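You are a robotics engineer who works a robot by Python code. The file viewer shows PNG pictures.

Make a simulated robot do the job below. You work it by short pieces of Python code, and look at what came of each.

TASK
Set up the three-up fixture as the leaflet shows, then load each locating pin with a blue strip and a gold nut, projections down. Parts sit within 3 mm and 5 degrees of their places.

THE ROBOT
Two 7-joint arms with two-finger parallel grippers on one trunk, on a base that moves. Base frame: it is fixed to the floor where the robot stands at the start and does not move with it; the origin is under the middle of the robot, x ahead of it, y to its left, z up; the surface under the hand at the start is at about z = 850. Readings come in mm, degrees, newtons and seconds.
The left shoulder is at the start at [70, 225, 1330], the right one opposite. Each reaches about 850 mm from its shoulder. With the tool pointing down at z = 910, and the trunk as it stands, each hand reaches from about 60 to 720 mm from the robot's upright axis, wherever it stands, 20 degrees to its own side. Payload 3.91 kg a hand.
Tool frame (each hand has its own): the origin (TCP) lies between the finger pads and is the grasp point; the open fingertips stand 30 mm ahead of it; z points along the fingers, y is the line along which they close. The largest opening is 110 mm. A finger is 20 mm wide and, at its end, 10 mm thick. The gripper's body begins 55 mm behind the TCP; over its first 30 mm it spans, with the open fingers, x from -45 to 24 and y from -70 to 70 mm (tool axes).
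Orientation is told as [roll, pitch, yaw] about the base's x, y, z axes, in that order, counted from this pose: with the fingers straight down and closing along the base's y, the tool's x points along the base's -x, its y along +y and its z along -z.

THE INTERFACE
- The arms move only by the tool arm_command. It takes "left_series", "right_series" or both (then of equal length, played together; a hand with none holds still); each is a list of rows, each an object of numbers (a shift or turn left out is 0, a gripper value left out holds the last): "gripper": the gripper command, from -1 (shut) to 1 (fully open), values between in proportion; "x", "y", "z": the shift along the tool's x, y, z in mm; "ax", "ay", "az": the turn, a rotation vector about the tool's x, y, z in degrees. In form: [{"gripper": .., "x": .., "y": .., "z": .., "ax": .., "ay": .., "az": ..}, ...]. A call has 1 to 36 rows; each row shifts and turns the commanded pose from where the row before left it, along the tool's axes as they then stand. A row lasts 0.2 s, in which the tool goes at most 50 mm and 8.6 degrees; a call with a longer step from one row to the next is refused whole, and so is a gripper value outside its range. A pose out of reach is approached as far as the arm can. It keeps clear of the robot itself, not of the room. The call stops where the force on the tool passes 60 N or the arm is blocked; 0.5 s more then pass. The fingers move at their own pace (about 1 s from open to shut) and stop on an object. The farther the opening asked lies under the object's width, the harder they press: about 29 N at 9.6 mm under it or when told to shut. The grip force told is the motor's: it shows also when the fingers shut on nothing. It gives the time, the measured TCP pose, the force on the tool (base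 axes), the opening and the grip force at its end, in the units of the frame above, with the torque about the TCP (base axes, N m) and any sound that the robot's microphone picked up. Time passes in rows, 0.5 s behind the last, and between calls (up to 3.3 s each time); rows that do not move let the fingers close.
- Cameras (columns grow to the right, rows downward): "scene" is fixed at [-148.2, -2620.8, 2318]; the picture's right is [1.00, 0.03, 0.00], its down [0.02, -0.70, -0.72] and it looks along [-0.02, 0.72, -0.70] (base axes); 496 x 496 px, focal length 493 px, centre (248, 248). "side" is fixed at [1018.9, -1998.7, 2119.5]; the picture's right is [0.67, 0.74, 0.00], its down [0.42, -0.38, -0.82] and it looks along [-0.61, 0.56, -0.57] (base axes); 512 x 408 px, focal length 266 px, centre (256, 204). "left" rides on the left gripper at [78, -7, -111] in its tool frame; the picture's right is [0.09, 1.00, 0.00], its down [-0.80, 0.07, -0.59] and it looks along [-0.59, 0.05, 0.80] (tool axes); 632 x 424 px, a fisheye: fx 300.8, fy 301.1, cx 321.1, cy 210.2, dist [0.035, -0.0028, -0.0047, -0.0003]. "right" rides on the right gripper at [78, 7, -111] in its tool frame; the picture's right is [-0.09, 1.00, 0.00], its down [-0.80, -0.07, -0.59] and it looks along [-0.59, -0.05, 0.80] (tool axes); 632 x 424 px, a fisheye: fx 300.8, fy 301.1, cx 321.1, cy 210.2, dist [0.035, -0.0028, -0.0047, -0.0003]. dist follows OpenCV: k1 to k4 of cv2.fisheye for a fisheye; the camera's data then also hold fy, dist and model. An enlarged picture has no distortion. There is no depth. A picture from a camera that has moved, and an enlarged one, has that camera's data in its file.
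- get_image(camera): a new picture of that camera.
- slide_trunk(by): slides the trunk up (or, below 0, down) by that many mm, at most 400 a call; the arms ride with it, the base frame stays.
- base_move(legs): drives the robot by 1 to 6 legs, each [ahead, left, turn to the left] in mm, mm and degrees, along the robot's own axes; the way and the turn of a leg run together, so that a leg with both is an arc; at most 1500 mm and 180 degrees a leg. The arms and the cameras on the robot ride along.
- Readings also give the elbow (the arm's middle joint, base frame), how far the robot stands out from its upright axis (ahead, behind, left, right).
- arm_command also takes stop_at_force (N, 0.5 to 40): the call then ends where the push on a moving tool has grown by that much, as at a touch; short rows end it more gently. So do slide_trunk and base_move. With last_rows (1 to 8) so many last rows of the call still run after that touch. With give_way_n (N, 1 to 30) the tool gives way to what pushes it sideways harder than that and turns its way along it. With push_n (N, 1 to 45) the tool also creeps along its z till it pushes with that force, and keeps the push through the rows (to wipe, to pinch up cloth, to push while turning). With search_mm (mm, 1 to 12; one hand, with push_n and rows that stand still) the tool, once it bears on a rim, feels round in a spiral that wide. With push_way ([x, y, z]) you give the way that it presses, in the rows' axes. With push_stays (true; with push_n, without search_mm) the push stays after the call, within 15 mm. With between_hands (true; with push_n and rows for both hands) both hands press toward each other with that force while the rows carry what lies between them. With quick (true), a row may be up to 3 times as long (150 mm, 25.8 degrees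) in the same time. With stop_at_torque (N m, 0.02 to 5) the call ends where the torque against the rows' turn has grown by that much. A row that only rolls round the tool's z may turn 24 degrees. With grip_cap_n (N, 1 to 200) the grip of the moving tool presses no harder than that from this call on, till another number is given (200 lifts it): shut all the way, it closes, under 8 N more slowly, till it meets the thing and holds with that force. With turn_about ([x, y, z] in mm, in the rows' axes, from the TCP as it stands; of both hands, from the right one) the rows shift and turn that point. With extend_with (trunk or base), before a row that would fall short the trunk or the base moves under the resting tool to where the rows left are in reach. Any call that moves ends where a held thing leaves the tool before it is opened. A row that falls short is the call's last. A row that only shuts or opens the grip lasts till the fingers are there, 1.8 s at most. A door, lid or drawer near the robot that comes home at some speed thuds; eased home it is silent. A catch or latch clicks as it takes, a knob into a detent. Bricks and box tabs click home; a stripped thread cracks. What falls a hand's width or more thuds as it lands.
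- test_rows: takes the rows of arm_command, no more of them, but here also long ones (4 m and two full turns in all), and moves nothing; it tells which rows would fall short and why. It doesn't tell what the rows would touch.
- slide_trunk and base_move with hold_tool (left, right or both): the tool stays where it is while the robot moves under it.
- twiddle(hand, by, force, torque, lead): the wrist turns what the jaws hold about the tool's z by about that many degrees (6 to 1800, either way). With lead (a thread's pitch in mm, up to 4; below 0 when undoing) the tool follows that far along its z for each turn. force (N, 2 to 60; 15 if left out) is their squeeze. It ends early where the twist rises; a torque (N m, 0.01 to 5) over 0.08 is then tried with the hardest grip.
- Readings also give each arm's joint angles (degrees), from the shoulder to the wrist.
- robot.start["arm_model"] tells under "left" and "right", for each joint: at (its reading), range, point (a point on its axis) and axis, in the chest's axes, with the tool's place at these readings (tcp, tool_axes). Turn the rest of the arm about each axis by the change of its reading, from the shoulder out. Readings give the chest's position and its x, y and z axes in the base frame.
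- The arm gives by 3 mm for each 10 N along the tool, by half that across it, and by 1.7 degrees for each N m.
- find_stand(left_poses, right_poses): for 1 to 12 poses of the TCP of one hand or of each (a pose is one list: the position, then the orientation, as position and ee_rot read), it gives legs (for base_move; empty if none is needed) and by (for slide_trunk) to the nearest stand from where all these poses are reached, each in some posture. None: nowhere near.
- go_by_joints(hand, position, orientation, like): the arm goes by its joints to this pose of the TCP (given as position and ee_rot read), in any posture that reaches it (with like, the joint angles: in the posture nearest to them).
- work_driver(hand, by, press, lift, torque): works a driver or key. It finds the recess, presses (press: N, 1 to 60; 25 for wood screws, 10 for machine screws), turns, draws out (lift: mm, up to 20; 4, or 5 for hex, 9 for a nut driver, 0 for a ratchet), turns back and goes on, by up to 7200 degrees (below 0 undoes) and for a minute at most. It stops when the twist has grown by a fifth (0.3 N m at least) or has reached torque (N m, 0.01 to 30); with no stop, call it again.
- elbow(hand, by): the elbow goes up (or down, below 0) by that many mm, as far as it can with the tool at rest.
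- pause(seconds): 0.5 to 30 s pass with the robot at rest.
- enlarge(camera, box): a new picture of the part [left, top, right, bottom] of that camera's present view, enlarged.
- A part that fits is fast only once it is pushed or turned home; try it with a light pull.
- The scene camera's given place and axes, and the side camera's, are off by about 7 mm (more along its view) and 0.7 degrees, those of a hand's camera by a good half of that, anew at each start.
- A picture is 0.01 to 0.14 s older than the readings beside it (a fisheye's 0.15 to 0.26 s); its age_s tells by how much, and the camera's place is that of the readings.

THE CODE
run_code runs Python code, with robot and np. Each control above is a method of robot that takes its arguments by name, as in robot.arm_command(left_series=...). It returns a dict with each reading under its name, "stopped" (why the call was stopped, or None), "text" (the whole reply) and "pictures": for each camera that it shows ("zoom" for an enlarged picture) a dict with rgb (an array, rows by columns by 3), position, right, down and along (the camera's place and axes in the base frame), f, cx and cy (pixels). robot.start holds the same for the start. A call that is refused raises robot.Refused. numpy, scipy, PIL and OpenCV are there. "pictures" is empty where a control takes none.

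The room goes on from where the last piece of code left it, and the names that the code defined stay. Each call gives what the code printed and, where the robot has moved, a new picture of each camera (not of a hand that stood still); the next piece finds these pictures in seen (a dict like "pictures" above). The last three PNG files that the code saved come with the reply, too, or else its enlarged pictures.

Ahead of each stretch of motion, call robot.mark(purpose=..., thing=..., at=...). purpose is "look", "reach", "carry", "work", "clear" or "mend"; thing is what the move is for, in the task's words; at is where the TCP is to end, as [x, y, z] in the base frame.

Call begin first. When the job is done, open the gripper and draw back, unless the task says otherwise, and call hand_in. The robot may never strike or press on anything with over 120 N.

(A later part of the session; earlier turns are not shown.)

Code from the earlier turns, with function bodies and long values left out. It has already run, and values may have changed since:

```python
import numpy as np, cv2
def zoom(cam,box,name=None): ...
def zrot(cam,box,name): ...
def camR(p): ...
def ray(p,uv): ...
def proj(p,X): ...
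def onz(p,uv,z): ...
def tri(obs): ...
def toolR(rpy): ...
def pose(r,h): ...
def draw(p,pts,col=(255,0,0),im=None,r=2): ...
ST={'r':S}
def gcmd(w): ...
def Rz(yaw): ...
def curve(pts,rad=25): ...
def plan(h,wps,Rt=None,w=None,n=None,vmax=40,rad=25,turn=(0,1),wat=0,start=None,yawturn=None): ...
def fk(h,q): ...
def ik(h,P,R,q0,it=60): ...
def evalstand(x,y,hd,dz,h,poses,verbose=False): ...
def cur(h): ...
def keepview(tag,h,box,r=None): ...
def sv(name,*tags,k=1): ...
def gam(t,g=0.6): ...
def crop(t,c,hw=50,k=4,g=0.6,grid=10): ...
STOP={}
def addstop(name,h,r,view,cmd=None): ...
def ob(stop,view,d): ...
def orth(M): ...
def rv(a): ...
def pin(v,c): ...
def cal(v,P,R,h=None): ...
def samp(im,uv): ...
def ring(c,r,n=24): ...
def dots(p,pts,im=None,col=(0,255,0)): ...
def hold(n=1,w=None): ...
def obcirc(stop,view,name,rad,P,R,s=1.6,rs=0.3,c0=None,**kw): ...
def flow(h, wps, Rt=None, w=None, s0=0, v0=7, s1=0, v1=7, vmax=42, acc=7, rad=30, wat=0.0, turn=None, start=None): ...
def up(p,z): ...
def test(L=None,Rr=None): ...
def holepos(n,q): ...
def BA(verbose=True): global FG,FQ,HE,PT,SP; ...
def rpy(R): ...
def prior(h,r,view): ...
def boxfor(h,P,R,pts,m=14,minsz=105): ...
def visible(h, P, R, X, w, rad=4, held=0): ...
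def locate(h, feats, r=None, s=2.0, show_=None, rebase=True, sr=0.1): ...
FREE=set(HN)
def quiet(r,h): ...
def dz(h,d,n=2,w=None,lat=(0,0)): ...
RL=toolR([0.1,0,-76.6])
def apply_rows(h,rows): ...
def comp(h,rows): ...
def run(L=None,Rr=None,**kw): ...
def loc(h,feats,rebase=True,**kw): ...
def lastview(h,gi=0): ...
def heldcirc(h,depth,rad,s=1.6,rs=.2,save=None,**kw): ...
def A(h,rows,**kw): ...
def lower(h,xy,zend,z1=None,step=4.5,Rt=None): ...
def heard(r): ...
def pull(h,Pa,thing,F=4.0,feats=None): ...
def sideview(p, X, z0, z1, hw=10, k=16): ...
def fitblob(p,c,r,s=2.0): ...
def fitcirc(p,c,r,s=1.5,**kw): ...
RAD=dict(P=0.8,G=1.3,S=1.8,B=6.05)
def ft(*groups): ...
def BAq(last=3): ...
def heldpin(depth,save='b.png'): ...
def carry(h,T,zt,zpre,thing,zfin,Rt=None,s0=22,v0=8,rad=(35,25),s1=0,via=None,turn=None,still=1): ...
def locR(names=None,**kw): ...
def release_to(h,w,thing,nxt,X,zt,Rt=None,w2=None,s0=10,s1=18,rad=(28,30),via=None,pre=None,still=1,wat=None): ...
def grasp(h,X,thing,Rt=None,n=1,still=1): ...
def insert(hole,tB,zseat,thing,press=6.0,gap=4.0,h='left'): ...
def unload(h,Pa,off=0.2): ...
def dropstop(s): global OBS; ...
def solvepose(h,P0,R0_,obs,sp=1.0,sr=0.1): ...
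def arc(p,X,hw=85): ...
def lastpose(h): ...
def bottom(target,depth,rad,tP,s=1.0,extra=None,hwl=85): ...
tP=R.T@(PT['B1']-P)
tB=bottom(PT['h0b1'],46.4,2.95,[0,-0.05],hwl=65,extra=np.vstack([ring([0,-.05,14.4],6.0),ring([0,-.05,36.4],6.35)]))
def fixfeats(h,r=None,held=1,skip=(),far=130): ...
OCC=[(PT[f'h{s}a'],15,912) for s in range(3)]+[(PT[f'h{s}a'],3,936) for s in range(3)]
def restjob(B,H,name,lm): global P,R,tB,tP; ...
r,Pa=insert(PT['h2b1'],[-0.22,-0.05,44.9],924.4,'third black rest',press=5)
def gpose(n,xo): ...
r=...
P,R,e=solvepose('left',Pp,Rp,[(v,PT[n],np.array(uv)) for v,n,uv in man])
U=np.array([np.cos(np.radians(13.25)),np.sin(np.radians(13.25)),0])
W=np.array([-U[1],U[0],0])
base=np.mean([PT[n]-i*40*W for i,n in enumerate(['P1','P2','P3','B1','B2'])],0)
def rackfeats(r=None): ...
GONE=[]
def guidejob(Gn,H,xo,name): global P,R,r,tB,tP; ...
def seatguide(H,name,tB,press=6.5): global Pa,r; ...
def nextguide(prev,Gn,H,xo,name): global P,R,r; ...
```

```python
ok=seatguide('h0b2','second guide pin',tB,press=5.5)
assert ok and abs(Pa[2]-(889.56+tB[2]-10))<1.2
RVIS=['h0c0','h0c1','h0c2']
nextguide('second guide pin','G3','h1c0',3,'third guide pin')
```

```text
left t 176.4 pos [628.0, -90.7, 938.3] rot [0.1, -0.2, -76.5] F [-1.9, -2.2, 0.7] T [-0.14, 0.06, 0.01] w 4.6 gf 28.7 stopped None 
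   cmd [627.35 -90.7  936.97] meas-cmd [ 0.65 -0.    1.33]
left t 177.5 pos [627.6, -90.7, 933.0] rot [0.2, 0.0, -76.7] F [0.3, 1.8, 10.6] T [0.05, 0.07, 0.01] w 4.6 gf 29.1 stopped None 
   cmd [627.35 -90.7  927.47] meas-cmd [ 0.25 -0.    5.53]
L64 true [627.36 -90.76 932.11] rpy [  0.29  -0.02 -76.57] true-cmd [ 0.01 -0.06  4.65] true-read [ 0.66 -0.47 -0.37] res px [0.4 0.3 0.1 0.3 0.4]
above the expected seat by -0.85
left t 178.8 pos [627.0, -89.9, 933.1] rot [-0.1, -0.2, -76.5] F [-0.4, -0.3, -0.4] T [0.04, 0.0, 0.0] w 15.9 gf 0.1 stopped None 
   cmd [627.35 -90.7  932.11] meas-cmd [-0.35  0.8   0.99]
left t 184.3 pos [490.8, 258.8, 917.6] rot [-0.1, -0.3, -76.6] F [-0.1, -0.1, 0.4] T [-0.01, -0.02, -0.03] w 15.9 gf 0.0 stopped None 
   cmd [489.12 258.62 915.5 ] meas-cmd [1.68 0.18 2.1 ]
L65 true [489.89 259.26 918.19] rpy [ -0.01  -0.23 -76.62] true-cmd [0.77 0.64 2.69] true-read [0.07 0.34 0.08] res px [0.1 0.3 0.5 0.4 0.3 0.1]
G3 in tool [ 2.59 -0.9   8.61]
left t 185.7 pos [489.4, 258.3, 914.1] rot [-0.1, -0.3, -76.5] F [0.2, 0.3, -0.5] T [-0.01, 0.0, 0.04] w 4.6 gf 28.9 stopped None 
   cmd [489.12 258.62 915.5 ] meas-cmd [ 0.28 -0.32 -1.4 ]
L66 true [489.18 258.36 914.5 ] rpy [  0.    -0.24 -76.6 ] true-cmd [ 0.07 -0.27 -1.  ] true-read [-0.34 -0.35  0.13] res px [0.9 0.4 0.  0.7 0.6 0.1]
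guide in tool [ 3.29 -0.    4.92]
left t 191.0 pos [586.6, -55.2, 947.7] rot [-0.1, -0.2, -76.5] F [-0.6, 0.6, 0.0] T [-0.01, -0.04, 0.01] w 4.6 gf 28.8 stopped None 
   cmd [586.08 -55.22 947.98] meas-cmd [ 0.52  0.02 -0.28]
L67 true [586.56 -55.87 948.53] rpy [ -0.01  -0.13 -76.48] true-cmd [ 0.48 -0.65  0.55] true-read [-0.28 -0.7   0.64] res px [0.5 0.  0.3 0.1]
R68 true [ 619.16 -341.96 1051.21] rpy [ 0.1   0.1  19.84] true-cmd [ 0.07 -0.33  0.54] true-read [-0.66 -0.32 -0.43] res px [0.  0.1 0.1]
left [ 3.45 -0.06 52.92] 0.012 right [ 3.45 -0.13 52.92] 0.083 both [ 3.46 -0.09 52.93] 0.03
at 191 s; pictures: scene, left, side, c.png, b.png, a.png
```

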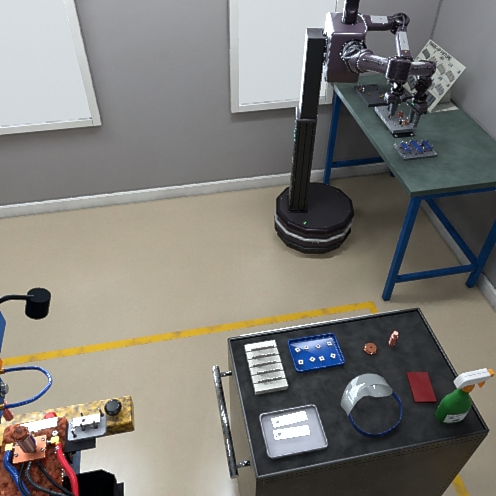

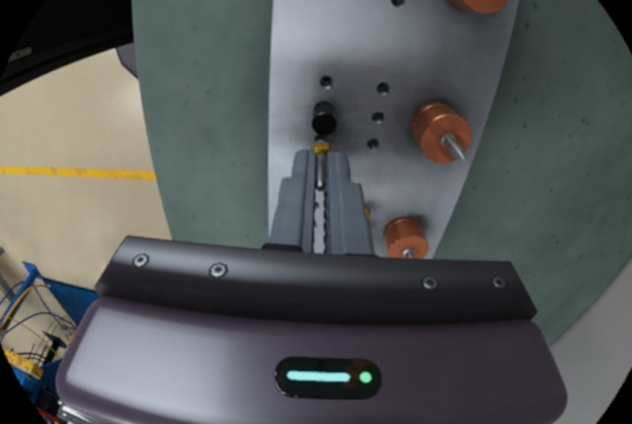

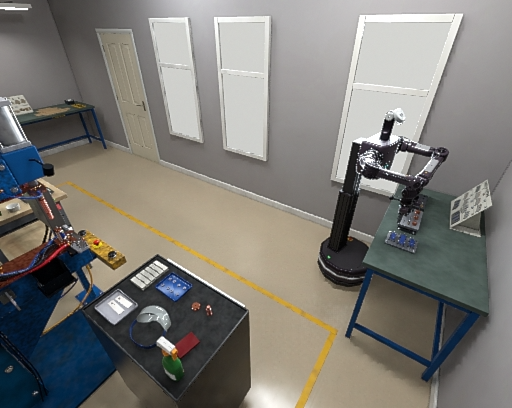

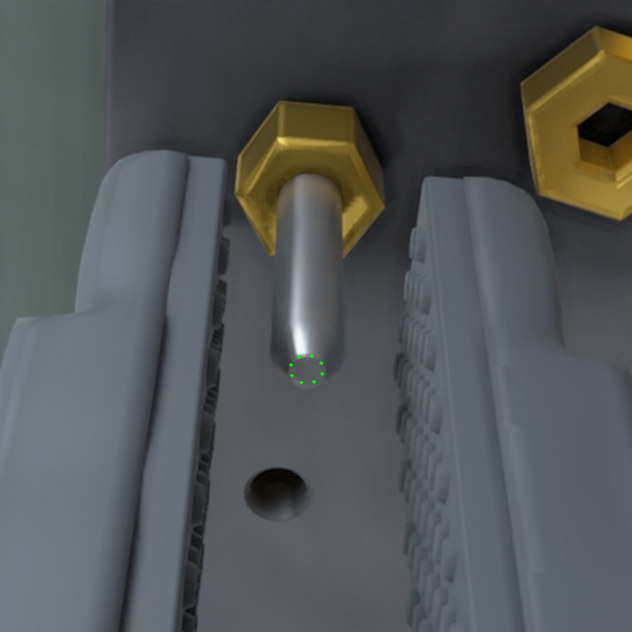

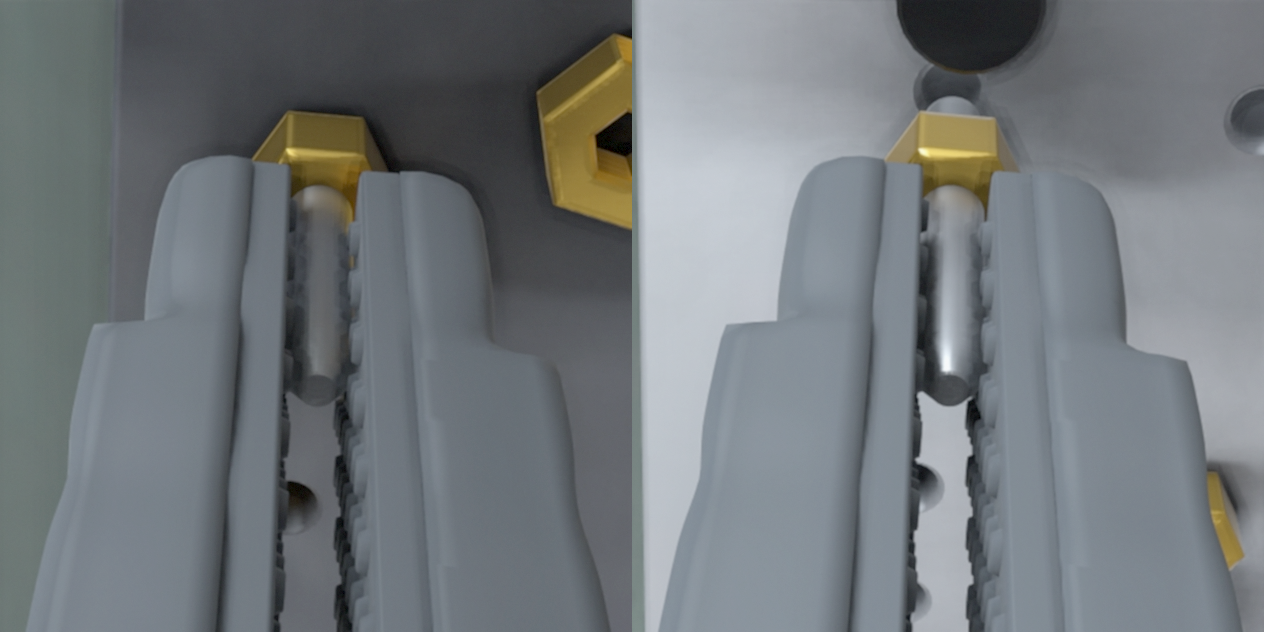

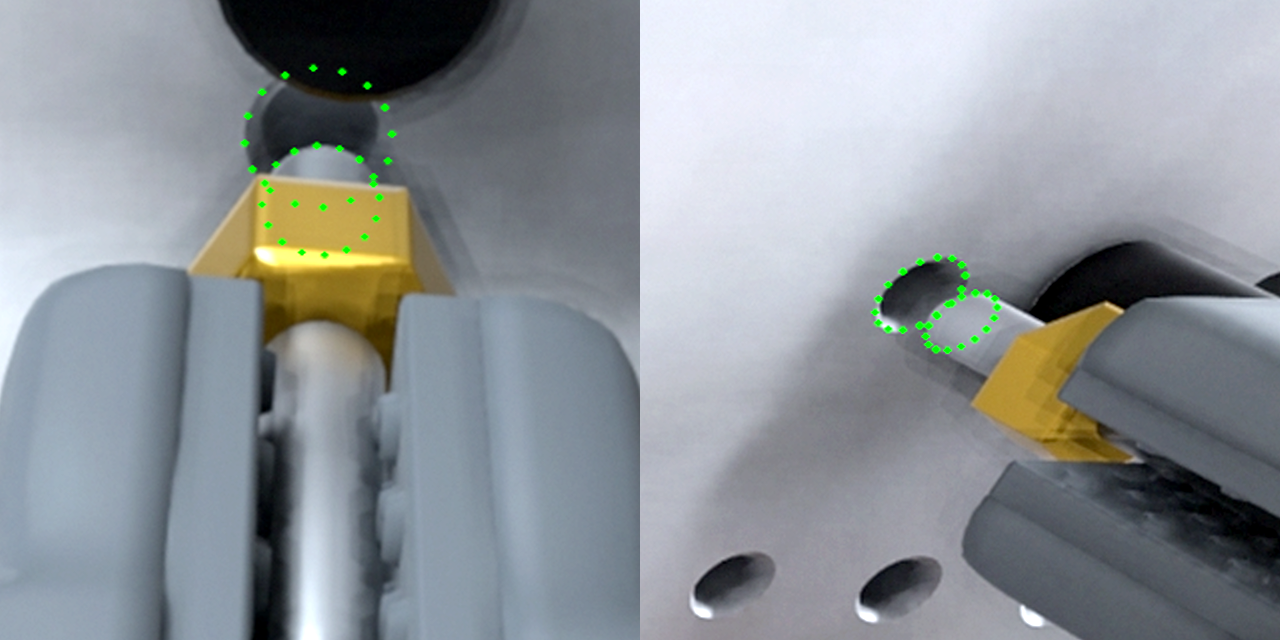

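```python
ok=seatguide('h1c0','third guide pin',tB,press=5.5)
assert ok and abs(Pa[2]-(889.56+tB[2]-10.6))<1.0
RVIS=['h0c0','h0c1','h0c2','h1b0','h1b1']
nextguide('third guide pin','G4','h1c2',-3,'fourth guide pin')
```

```text
left t 192.5 pos [585.4, -55.2, 935.0] rot [0.1, -0.3, -76.4] F [1.3, -2.1, -0.7] T [-0.11, -0.06, 0.0] w 4.6 gf 28.7 stopped None 
   cmd [586.21 -55.36 936.49] meas-cmd [-0.81  0.16 -1.49]
left t 193.6 pos [585.5, -55.8, 932.8] rot [0.2, -0.3, -76.4] F [1.5, -0.1, 15.6] T [0.04, -0.01, 0.03] w 4.6 gf 28.8 stopped None 
   cmd [586.21 -55.36 926.99] meas-cmd [-0.71 -0.44  5.81]
L69 true [585.67 -54.88 932.29] rpy [  0.23  -0.26 -76.45] true-cmd [-0.54  0.47  5.3 ] true-read [ 0.29  1.   -0.9 ] res px [0.4 0.3 0.5 0.6]
above the expected seat by -0.2
left t 195.1 pos [585.1, -54.7, 931.7] rot [0.1, 0.3, -76.6] F [0.5, 1.0, -0.5] T [-0.05, 0.0, 0.01] w 15.4 gf 0.0 stopped None 
   cmd [586.21 -55.36 932.29] meas-cmd [-1.11  0.66 -0.59]
left t 200.7 pos [477.0, 303.0, 916.2] rot [0.1, 0.1, -76.5] F [-0.2, -0.7, -0.2] T [-0.03, -0.03, -0.01] w 15.4 gf 0.1 stopped None 
   cmd [478.58 303.29 915.5 ] meas-cmd [-1.58 -0.29  0.7 ]
L70 true [476.8  305.11 916.42] rpy [  0.11   0.09 -76.57] true-cmd [-1.78  1.82  0.92] true-read [-0.36  1.75 -0.12] res px [0.2 0.4 0.6 0.2 0.3 0.5 0.4]
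G4 in tool [-5.19  1.29  6.74]
left t 202.4 pos [480.4, 302.5, 914.9] rot [0.0, 0.1, -76.6] F [-0.1, 0.0, 1.0] T [0.02, 0.0, -0.01] w 4.6 gf 28.9 stopped None 
   cmd [478.58 303.29 915.5 ] meas-cmd [ 1.82 -0.79 -0.6 ]
L71 true [479.27 301.88 914.36] rpy [  0.03   0.06 -76.63] true-cmd [ 0.69 -1.42 -1.14] true-read [-0.13 -0.12 -0.09] res px [0.1 0.1 0.1 0.5 0.2 0.2 0.3]
guide in tool [-1.47 -0.35  4.69]
left t 207.9 pos [577.9, -15.4, 948.1] rot [0.0, 0.1, -76.6] F [0.1, 0.0, -1.0] T [0.02, -0.03, 0.0] w 4.6 gf 28.8 stopped None 
   cmd [577.24 -16.43 947.75] meas-cmd [0.66 1.03 0.35]
L72 true [577.71 -15.91 947.48] rpy [  0.03   0.11 -76.55] true-cmd [ 0.47  0.51 -0.27] true-read [-0.34 -0.51 -0.29] res px [0.2 0.  0.3 0.2 0.1]
R73 true [ 619.3  -341.59 1050.7 ] rpy [ 0.1   0.09 19.88] true-cmd [ 0.14  0.37 -0.51] true-read [-0.16 -0.09 -0.29] res px [0.1 0.  0.1 0.1 0.2]
left [-1.69 -0.07 52.69] 0.023 right [-0.87  0.69 52.69] 0.234 both [-1.51  0.18 52.16] 0.27
at 208 s; pictures: scene, left, side, c.png, b.png, a.png
```

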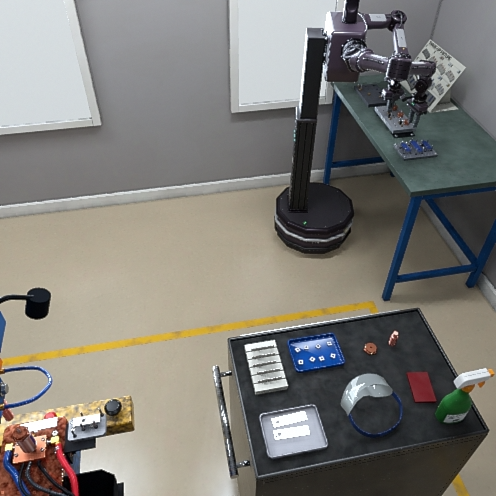

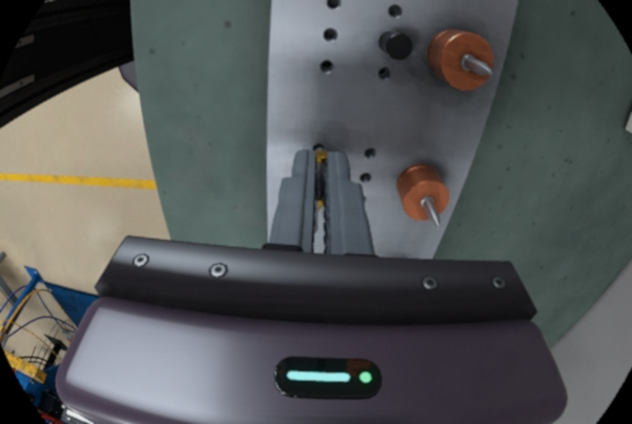

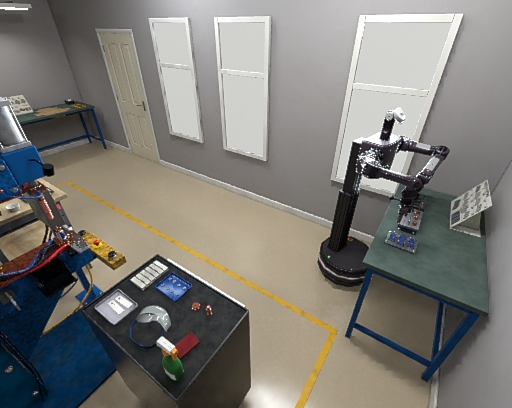

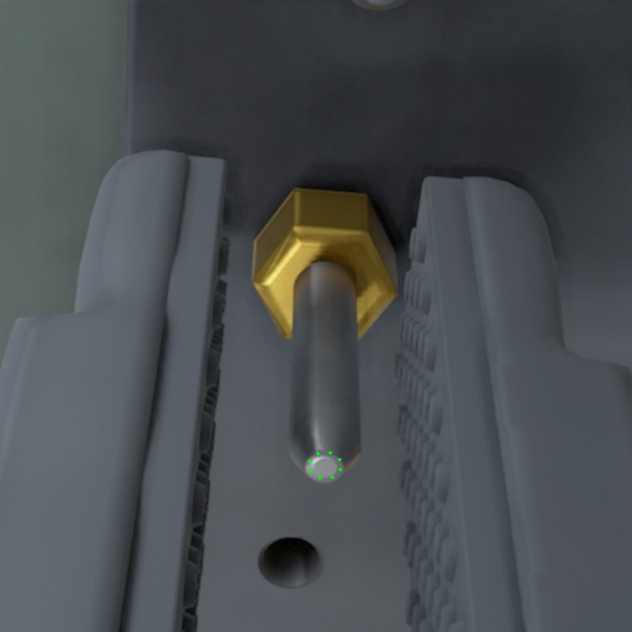

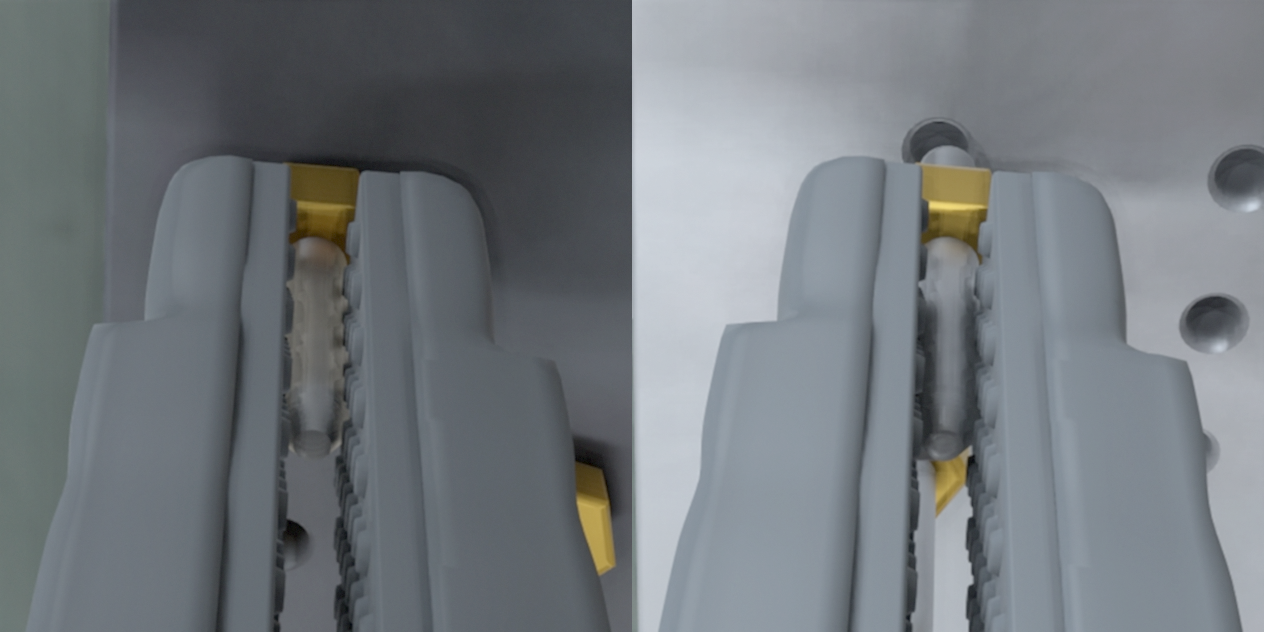

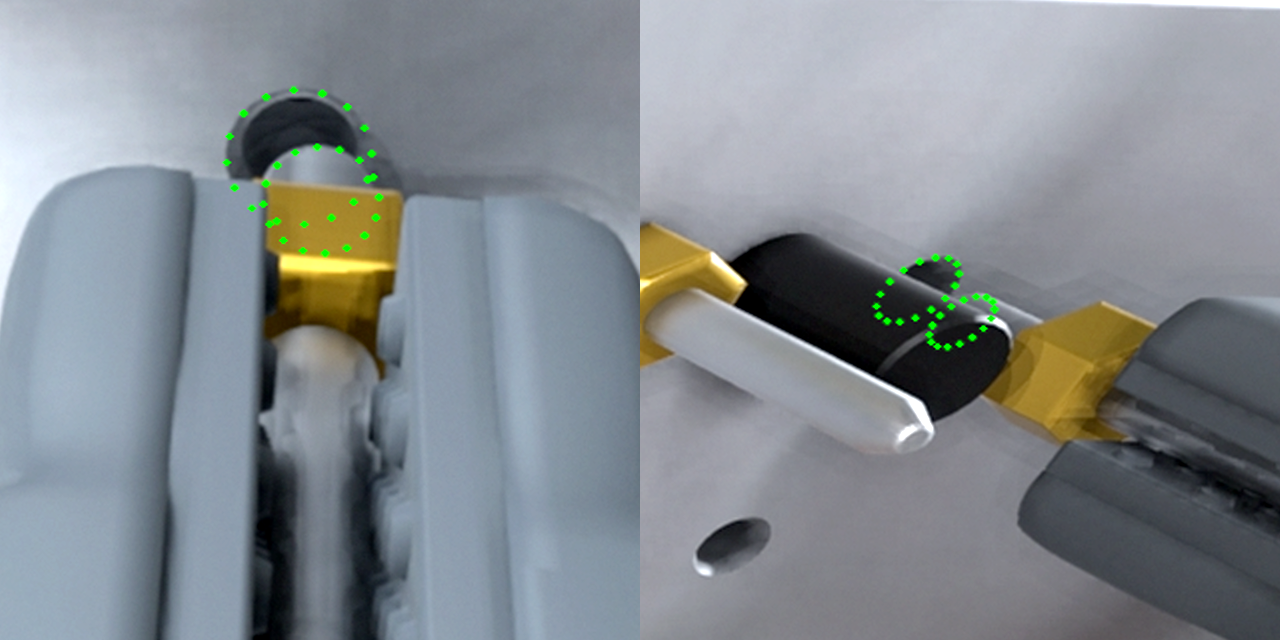

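```python
tB=np.array([-1.66,-0.07,52.69])
ok=seatguide('h1c2','fourth guide pin',tB,press=5.5)
assert ok and abs(Pa[2]-(889.56+tB[2]-10.6))<1.0
nextguide('fourth guide pin','G5','h2b0',3,'fifth guide pin')
```

```text
left t 209.2 pos [576.7, -16.5, 937.0] rot [0.0, 0.1, -76.5] F [-0.2, -0.6, -0.3] T [-0.05, 0.0, 0.04] w 4.6 gf 29.0 stopped None 
   cmd [576.93 -16.3  936.25] meas-cmd [-0.23 -0.2   0.75]
left t 210.4 pos [576.9, -15.7, 932.1] rot [0.1, 0.1, -76.6] F [-0.6, 0.8, 16.1] T [0.01, 0.02, 0.02] w 4.6 gf 29.3 stopped None 
   cmd [576.93 -16.3  926.75] meas-cmd [-0.03  0.6   5.35]
L74 true [576.83 -16.17 931.66] rpy [  0.14   0.08 -76.6 ] true-cmd [-0.1   0.13  4.91] true-read [-0.59 -0.6  -0.38] res px [0.2 0.2 0.3 0.2 0. ]
above the expected seat by -0.59
left t 211.7 pos [576.0, -15.4, 931.0] rot [0.0, 0.2, -76.6] F [0.2, 0.4, 0.2] T [0.01, 0.03, -0.02] w 15.5 gf 0.0 stopped None 
   cmd [576.93 -16.3  931.66] meas-cmd [-0.93  0.9  -0.66]
left t 217.6 pos [472.2, 335.8, 916.7] rot [0.0, 0.1, -76.6] F [0.0, -0.7, -0.5] T [-0.01, 0.0, 0.01] w 15.5 gf 0.2 stopped None 
   cmd [470.69 336.34 915.5 ] meas-cmd [ 1.51 -0.54  1.2 ]
L75 true [471.25 336.22 916.64] rpy [  0.04   0.07 -76.58] true-cmd [ 0.56 -0.12  1.14] true-read [-0.64  0.62 -0.2 ] res px [0.7 0.6 0.5 0.4 1. ]
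G5 in tool [ 3.24 -0.52  6.83]
left t 218.8 pos [470.0, 337.1, 916.5] rot [0.0, 0.1, -76.6] F [-0.1, 0.9, -0.1] T [0.01, -0.05, 0.0] w 4.6 gf 28.7 stopped None 
   cmd [470.69 336.34 915.5 ] meas-cmd [-0.69  0.76  1.  ]
L76 true [470.45 336.74 915.38] rpy [  0.03   0.06 -76.64] true-cmd [-0.24  0.39 -0.12] true-read [-0.2   0.55 -0.78] res px [0.1 0.  0.2 0.  0.2]
guide in tool [2.55 0.14 5.57]
left t 224.1 pos [597.7, 35.9, 947.0] rot [0.0, 0.1, -76.6] F [-0.8, -0.2, -1.4] T [-0.02, 0.04, -0.01] w 4.6 gf 28.8 stopped None 
   cmd [597.3   35.51 948.63] meas-cmd [ 0.4   0.39 -1.63]
L77 true [598.14  35.13 947.62] rpy [  0.03   0.07 -76.56] true-cmd [ 0.84 -0.38 -1.01] true-read [ 0.17 -0.07  0.21] res px [0.2 0.2 0.1 0.1]
R78 true [ 619.45 -341.57 1050.96] rpy [ 0.08  0.11 19.91] true-cmd [0.15 0.02 0.26] true-read [-0.66 -0.26 -0.53] res px [0.1 0.  0.1 0.2 0.2]
left [ 2.81 -0.07 53.57] 0.019 right [ 1.83 -0.75 53.57] 0.269 both [ 2.61 -0.24 54.14] 0.2
at 224 s; pictures: scene, left, side, c.png, b.png, a.png
```

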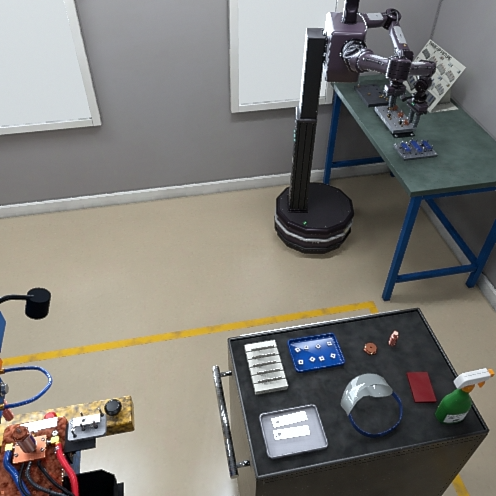

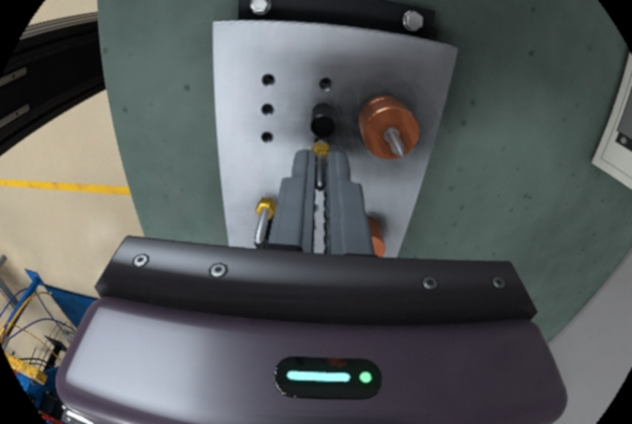

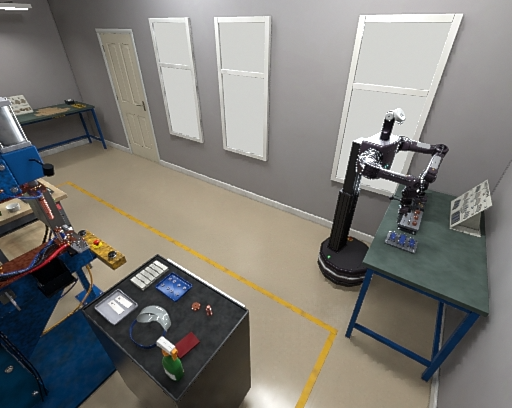

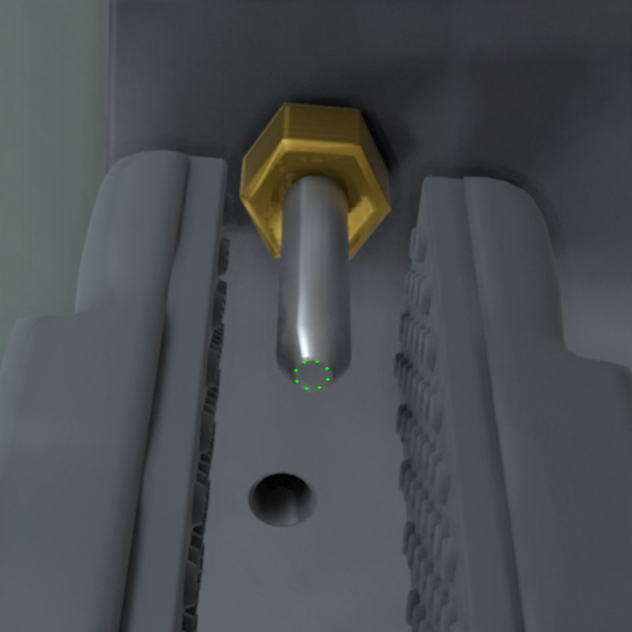

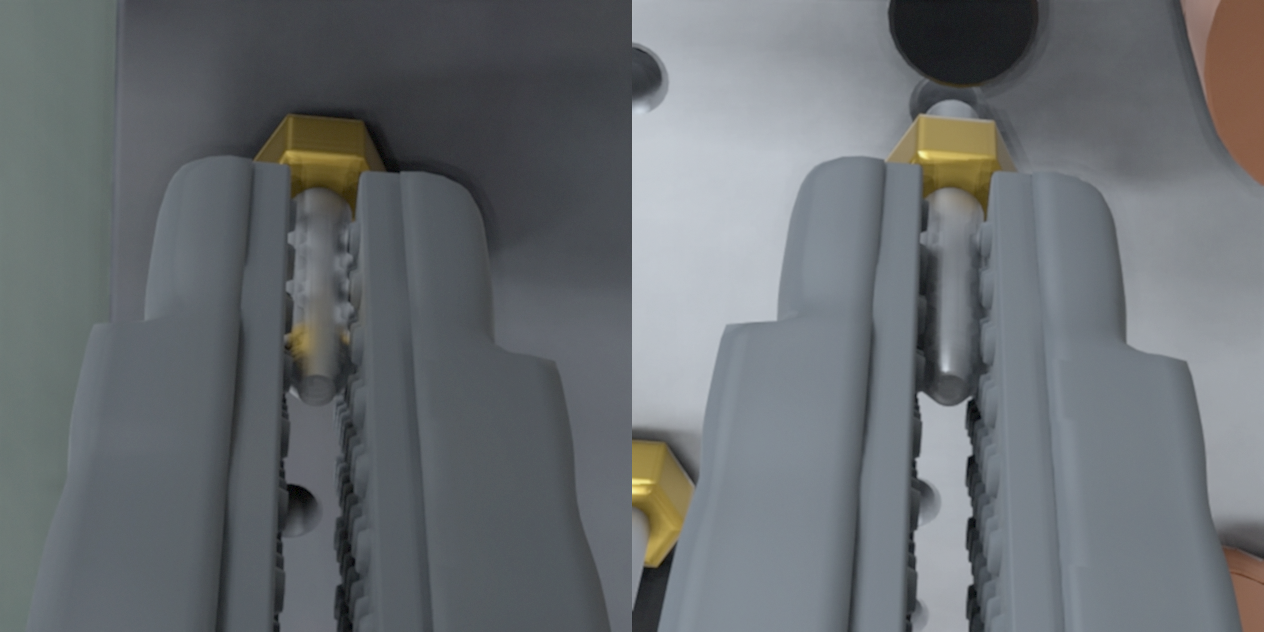

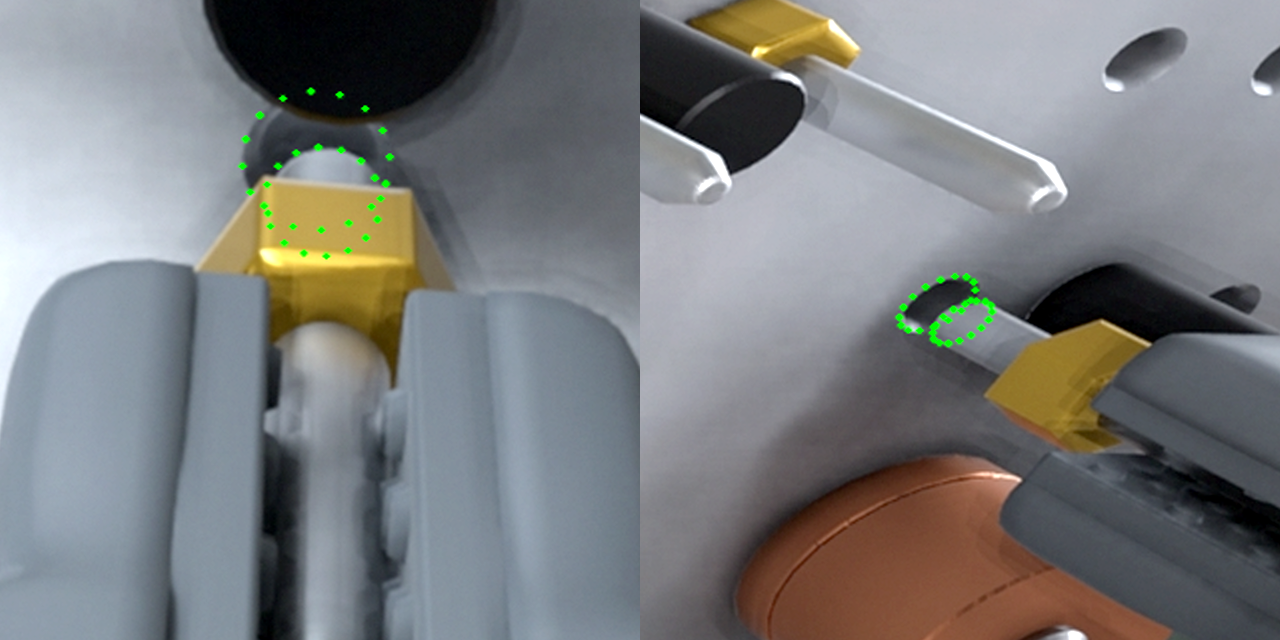

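```python
tB=np.array([2.68,-0.08,53.7])
ok=seatguide('h2b0','fifth guide pin',tB,press=5.5)
assert ok and abs(Pa[2]-(889.56+tB[2]-10.6))<1.0
nextguide('fifth guide pin','G6','h2b2',-3.3,'sixth guide pin')
```

```text
left t 225.4 pos [596.3, 35.5, 937.7] rot [0.2, 0.1, -76.5] F [1.5, -1.1, 0.8] T [-0.03, -0.08, -0.02] w 4.6 gf 29.2 stopped None 
   cmd [597.54  35.44 937.26] meas-cmd [-1.24  0.06  0.44]
left t 226.6 pos [596.5, 34.5, 933.9] rot [0.2, 0.1, -76.6] F [2.3, 1.7, 16.1] T [0.08, -0.05, 0.0] w 4.6 gf 28.9 stopped None 
   cmd [597.54  35.44 927.76] meas-cmd [-1.04 -0.94  6.14]
L79 true [597.06  35.34 932.85] rpy [  0.27   0.11 -76.6 ] true-cmd [-0.48 -0.11  5.09] true-read [ 0.35  0.56 -0.55] res px [0.2 0.1 0.1 0.1]
above the expected seat by -0.41
left t 227.9 pos [595.8, 35.5, 933.5] rot [0.1, 0.2, -76.6] F [0.0, -0.2, 0.1] T [0.03, -0.01, 0.0] w 15.6 gf 0.0 stopped None 
   cmd [597.54  35.44 932.85] meas-cmd [-1.74  0.06  0.65]
left t 233.6 pos [459.3, 380.8, 916.1] rot [0.1, 0.1, -76.6] F [0.0, -1.1, -0.2] T [0.01, -0.02, -0.02] w 15.6 gf 0.0 stopped None 
   cmd [460.05 381.36 915.5 ] meas-cmd [-0.75 -0.56  0.6 ]
L80 true [459.   382.3  916.06] rpy [  0.07   0.14 -76.58] true-cmd [-1.05  0.95  0.56] true-read [-0.12  1.52  0.05] res px [0.9 0.2 0.2 0.5]
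G6 in tool [-4.48  0.79  6.11]
left t 235.1 pos [458.8, 379.9, 915.8] rot [0.0, 0.1, -76.6] F [1.4, 0.1, 0.4] T [0.01, -0.03, 0.01] w 4.3 gf 29.3 stopped None 
   cmd [460.05 381.36 915.5 ] meas-cmd [-1.25 -1.46  0.3 ]
L81 true [460.27 379.93 915.34] rpy [  0.07   0.06 -76.59] true-cmd [ 0.22 -1.43 -0.16] true-read [ 0.55 -0.43 -0.07] res px [0.3 0.2 0.2 0.2]
guide in tool [-1.86  0.12  5.4 ]
left t 240.4 pos [586.9, 74.3, 948.7] rot [0.0, 0.2, -76.6] F [-0.5, -0.4, -0.3] T [0.0, 0.03, 0.01] w 4.3 gf 29.0 stopped None 
   cmd [588.23  73.9  948.46] meas-cmd [-1.33  0.4   0.24]
L82 true [587.28  73.33 947.75] rpy [  0.06   0.14 -76.59] true-cmd [-0.94 -0.57 -0.7 ] true-read [ 0.47 -0.28 -0.36] res px [0.7 0.6]
R83 true [ 619.31 -341.39 1050.83] rpy [ 0.1   0.1  19.89] true-cmd [-0.13  0.18 -0.13] true-read [-0.54  0.42 -0.1 ] res px [0.2 0.2 0.1 0.2 0.2]
left [-1.61 -0.06 53.4 ] 0.024 right [-1.53 -0.11 53.4 ] 0.354 both [-1.58 -0.09 53.36] 0.04
at 240 s; pictures: scene, left, side, c.png, b.png, a.png
```

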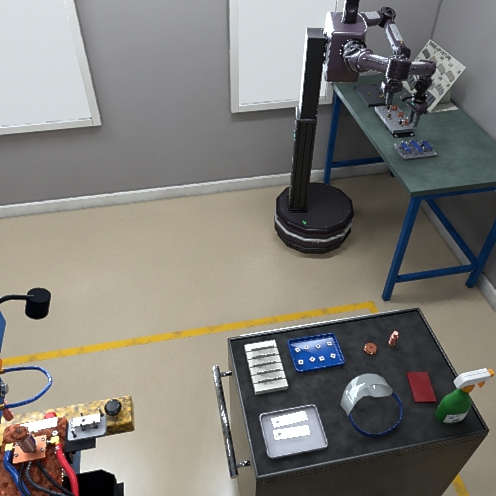

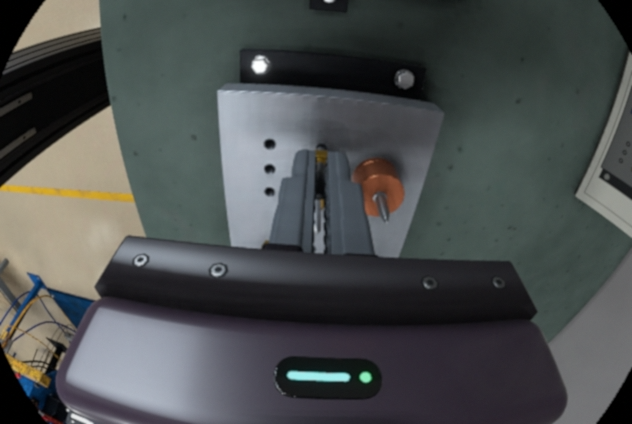

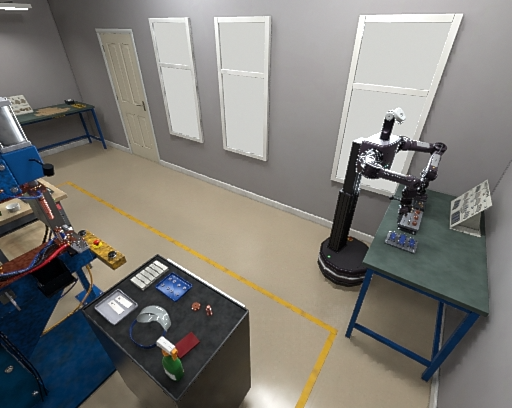

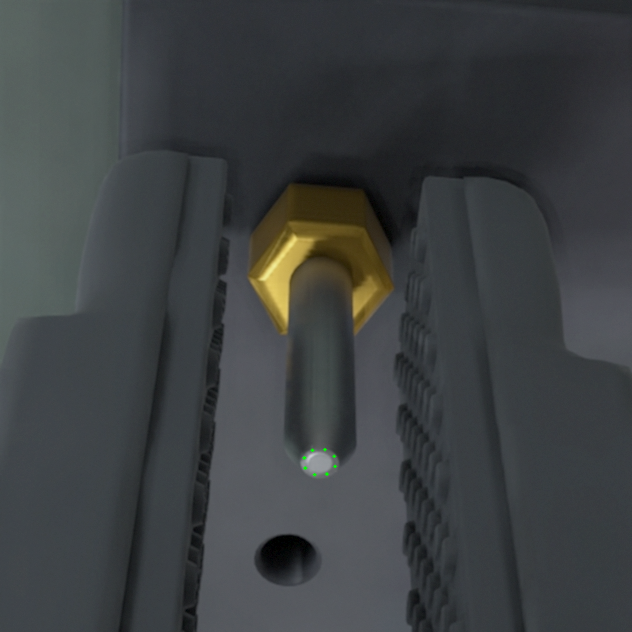

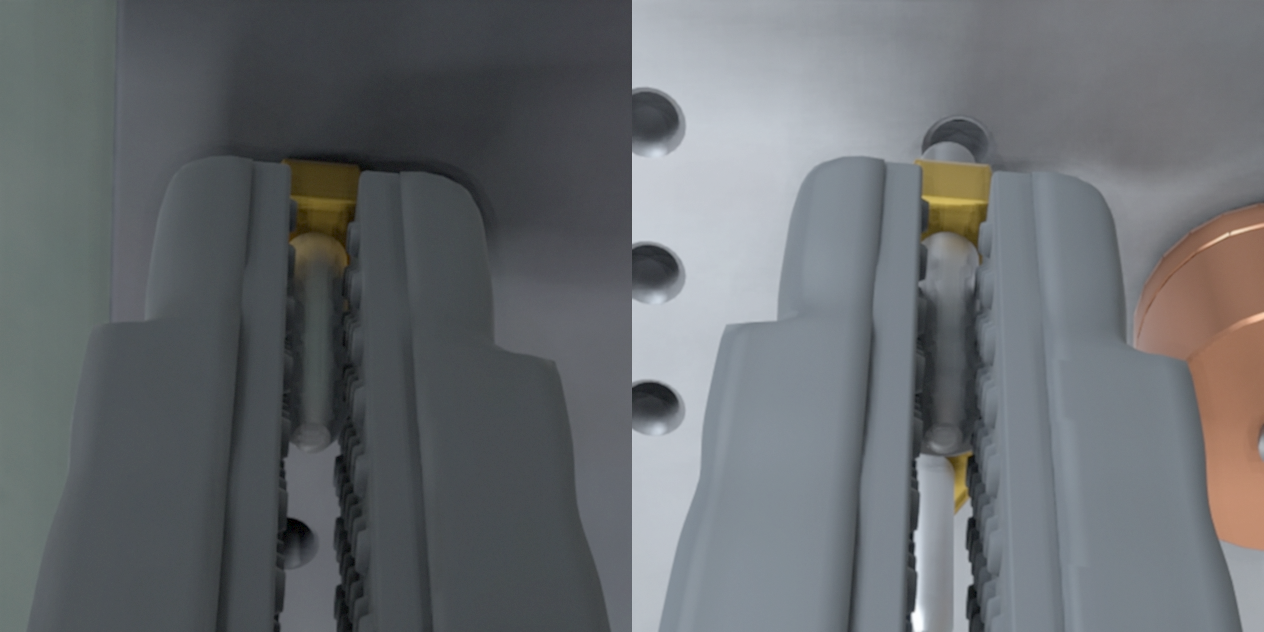

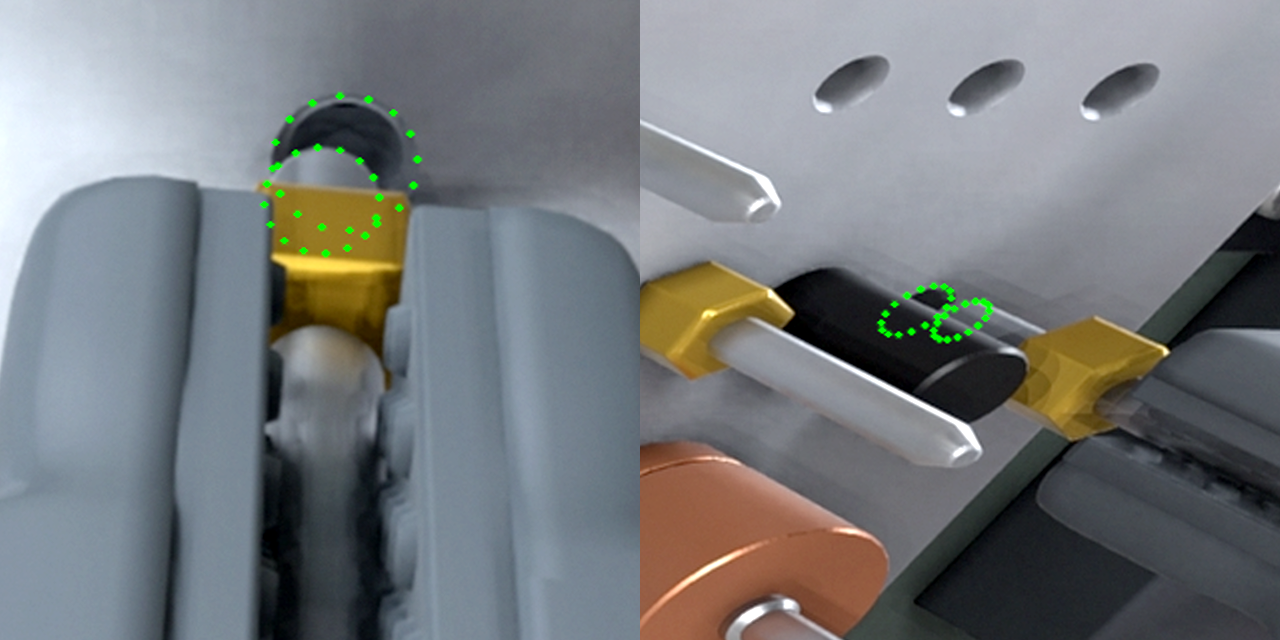

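```python
P,R=loc('left',[[(n,PT[n],3.8) for n in('h2c0','h2c1','h2c2')]])
p=cal('held',P,R);c=fitcirc(p,PT['h2b2'],3.8,s=.6,rs=0,fixr=True,**arc(p,PT['h2b2'],75));print(c[0]-PT['h2b2'],c[2])
assert np.abs(c[0]-PT['h2b2']).max()<0.4
tB=np.array([-1.65,-0.07,53.4])
ok=seatguide('h2b2','sixth guide pin',tB,press=5.5)
keepview('Rs1','right',[255,55,400,175]);keepview('Rs2','right',[270,135,390,235]);sv('a.png',gam('Rs1',.8),gam('Rs2',.8))
PR,RR=locR(RVIS);Rstop=[s for s in STOP if s[0]=='R'][-1]
```

```text
L84 true [587.31  73.26 947.69] rpy [  0.06   0.14 -76.59] true-cmd [ 0.02 -0.07 -0.07] true-read [ 0.49 -0.35 -0.43] res px [0.4 0.  0.4]
[-0.11 -0.52  0.  ] 0.09776216669439056
Traceback (most recent call last):
  File "code70", line 4, in <module>
    assert np.abs(c[0]-PT['h2b2']).max()<0.4
           ^^^^^^^^^^^^^^^^^^^^^^^^^^^^^^^^^
AssertionError
at 240 s; pictures: 508_zoom.png
```

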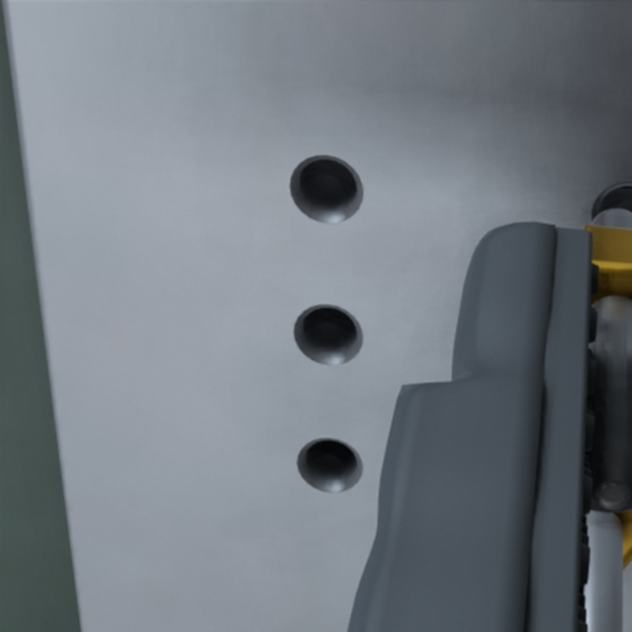

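```python
tB=np.array([-1.7,-0.07,53.4])
ok=seatguide('h2b2','sixth guide pin',tB,press=5.5)
keepview('Rs1','right',[270,60,390,175]);keepview('Rs2','right',[270,135,390,235]);sv('a.png',gam('Rs1',.8),gam('Rs2',.8))
PR,RR=locR(RVIS);Rstop=[s for s in STOP if s[0]=='R'][-1]
sv('b.png',gam('R1a',.8),gam('R2b',.8))
```

```text
left t 241.8 pos [589.8, 73.5, 938.3] rot [-0.1, 0.2, -76.6] F [-1.2, -1.5, 0.5] T [-0.04, 0.03, 0.01] w 4.3 gf 29.1 stopped None 
   cmd [588.44  73.78 936.96] meas-cmd [ 1.36 -0.28  1.34]
left t 242.9 pos [588.7, 74.4, 933.2] rot [0.0, 0.1, -76.6] F [-1.3, 0.1, 14.8] T [-0.05, 0.05, -0.04] w 4.3 gf 29.0 stopped None 
   cmd [588.44  73.78 927.46] meas-cmd [0.26 0.62 5.74]
L85 true [588.47  73.97 932.77] rpy [  0.06   0.03 -76.63] true-cmd [0.03 0.18 5.31] true-read [-0.45  0.21 -0.07] res px [0.  0.1]
above the expected seat by -0.19
R86 true [ 618.32 -341.79 1051.42] rpy [ 0.05  0.05 19.9 ] true-cmd [-1.   -0.4   0.59] true-read [-0.81 -0.18 -0.57] res px [0.  0.1 0.1 0.1 0.2]
at 243 s; pictures: scene, left, side, a.png, b.png
```

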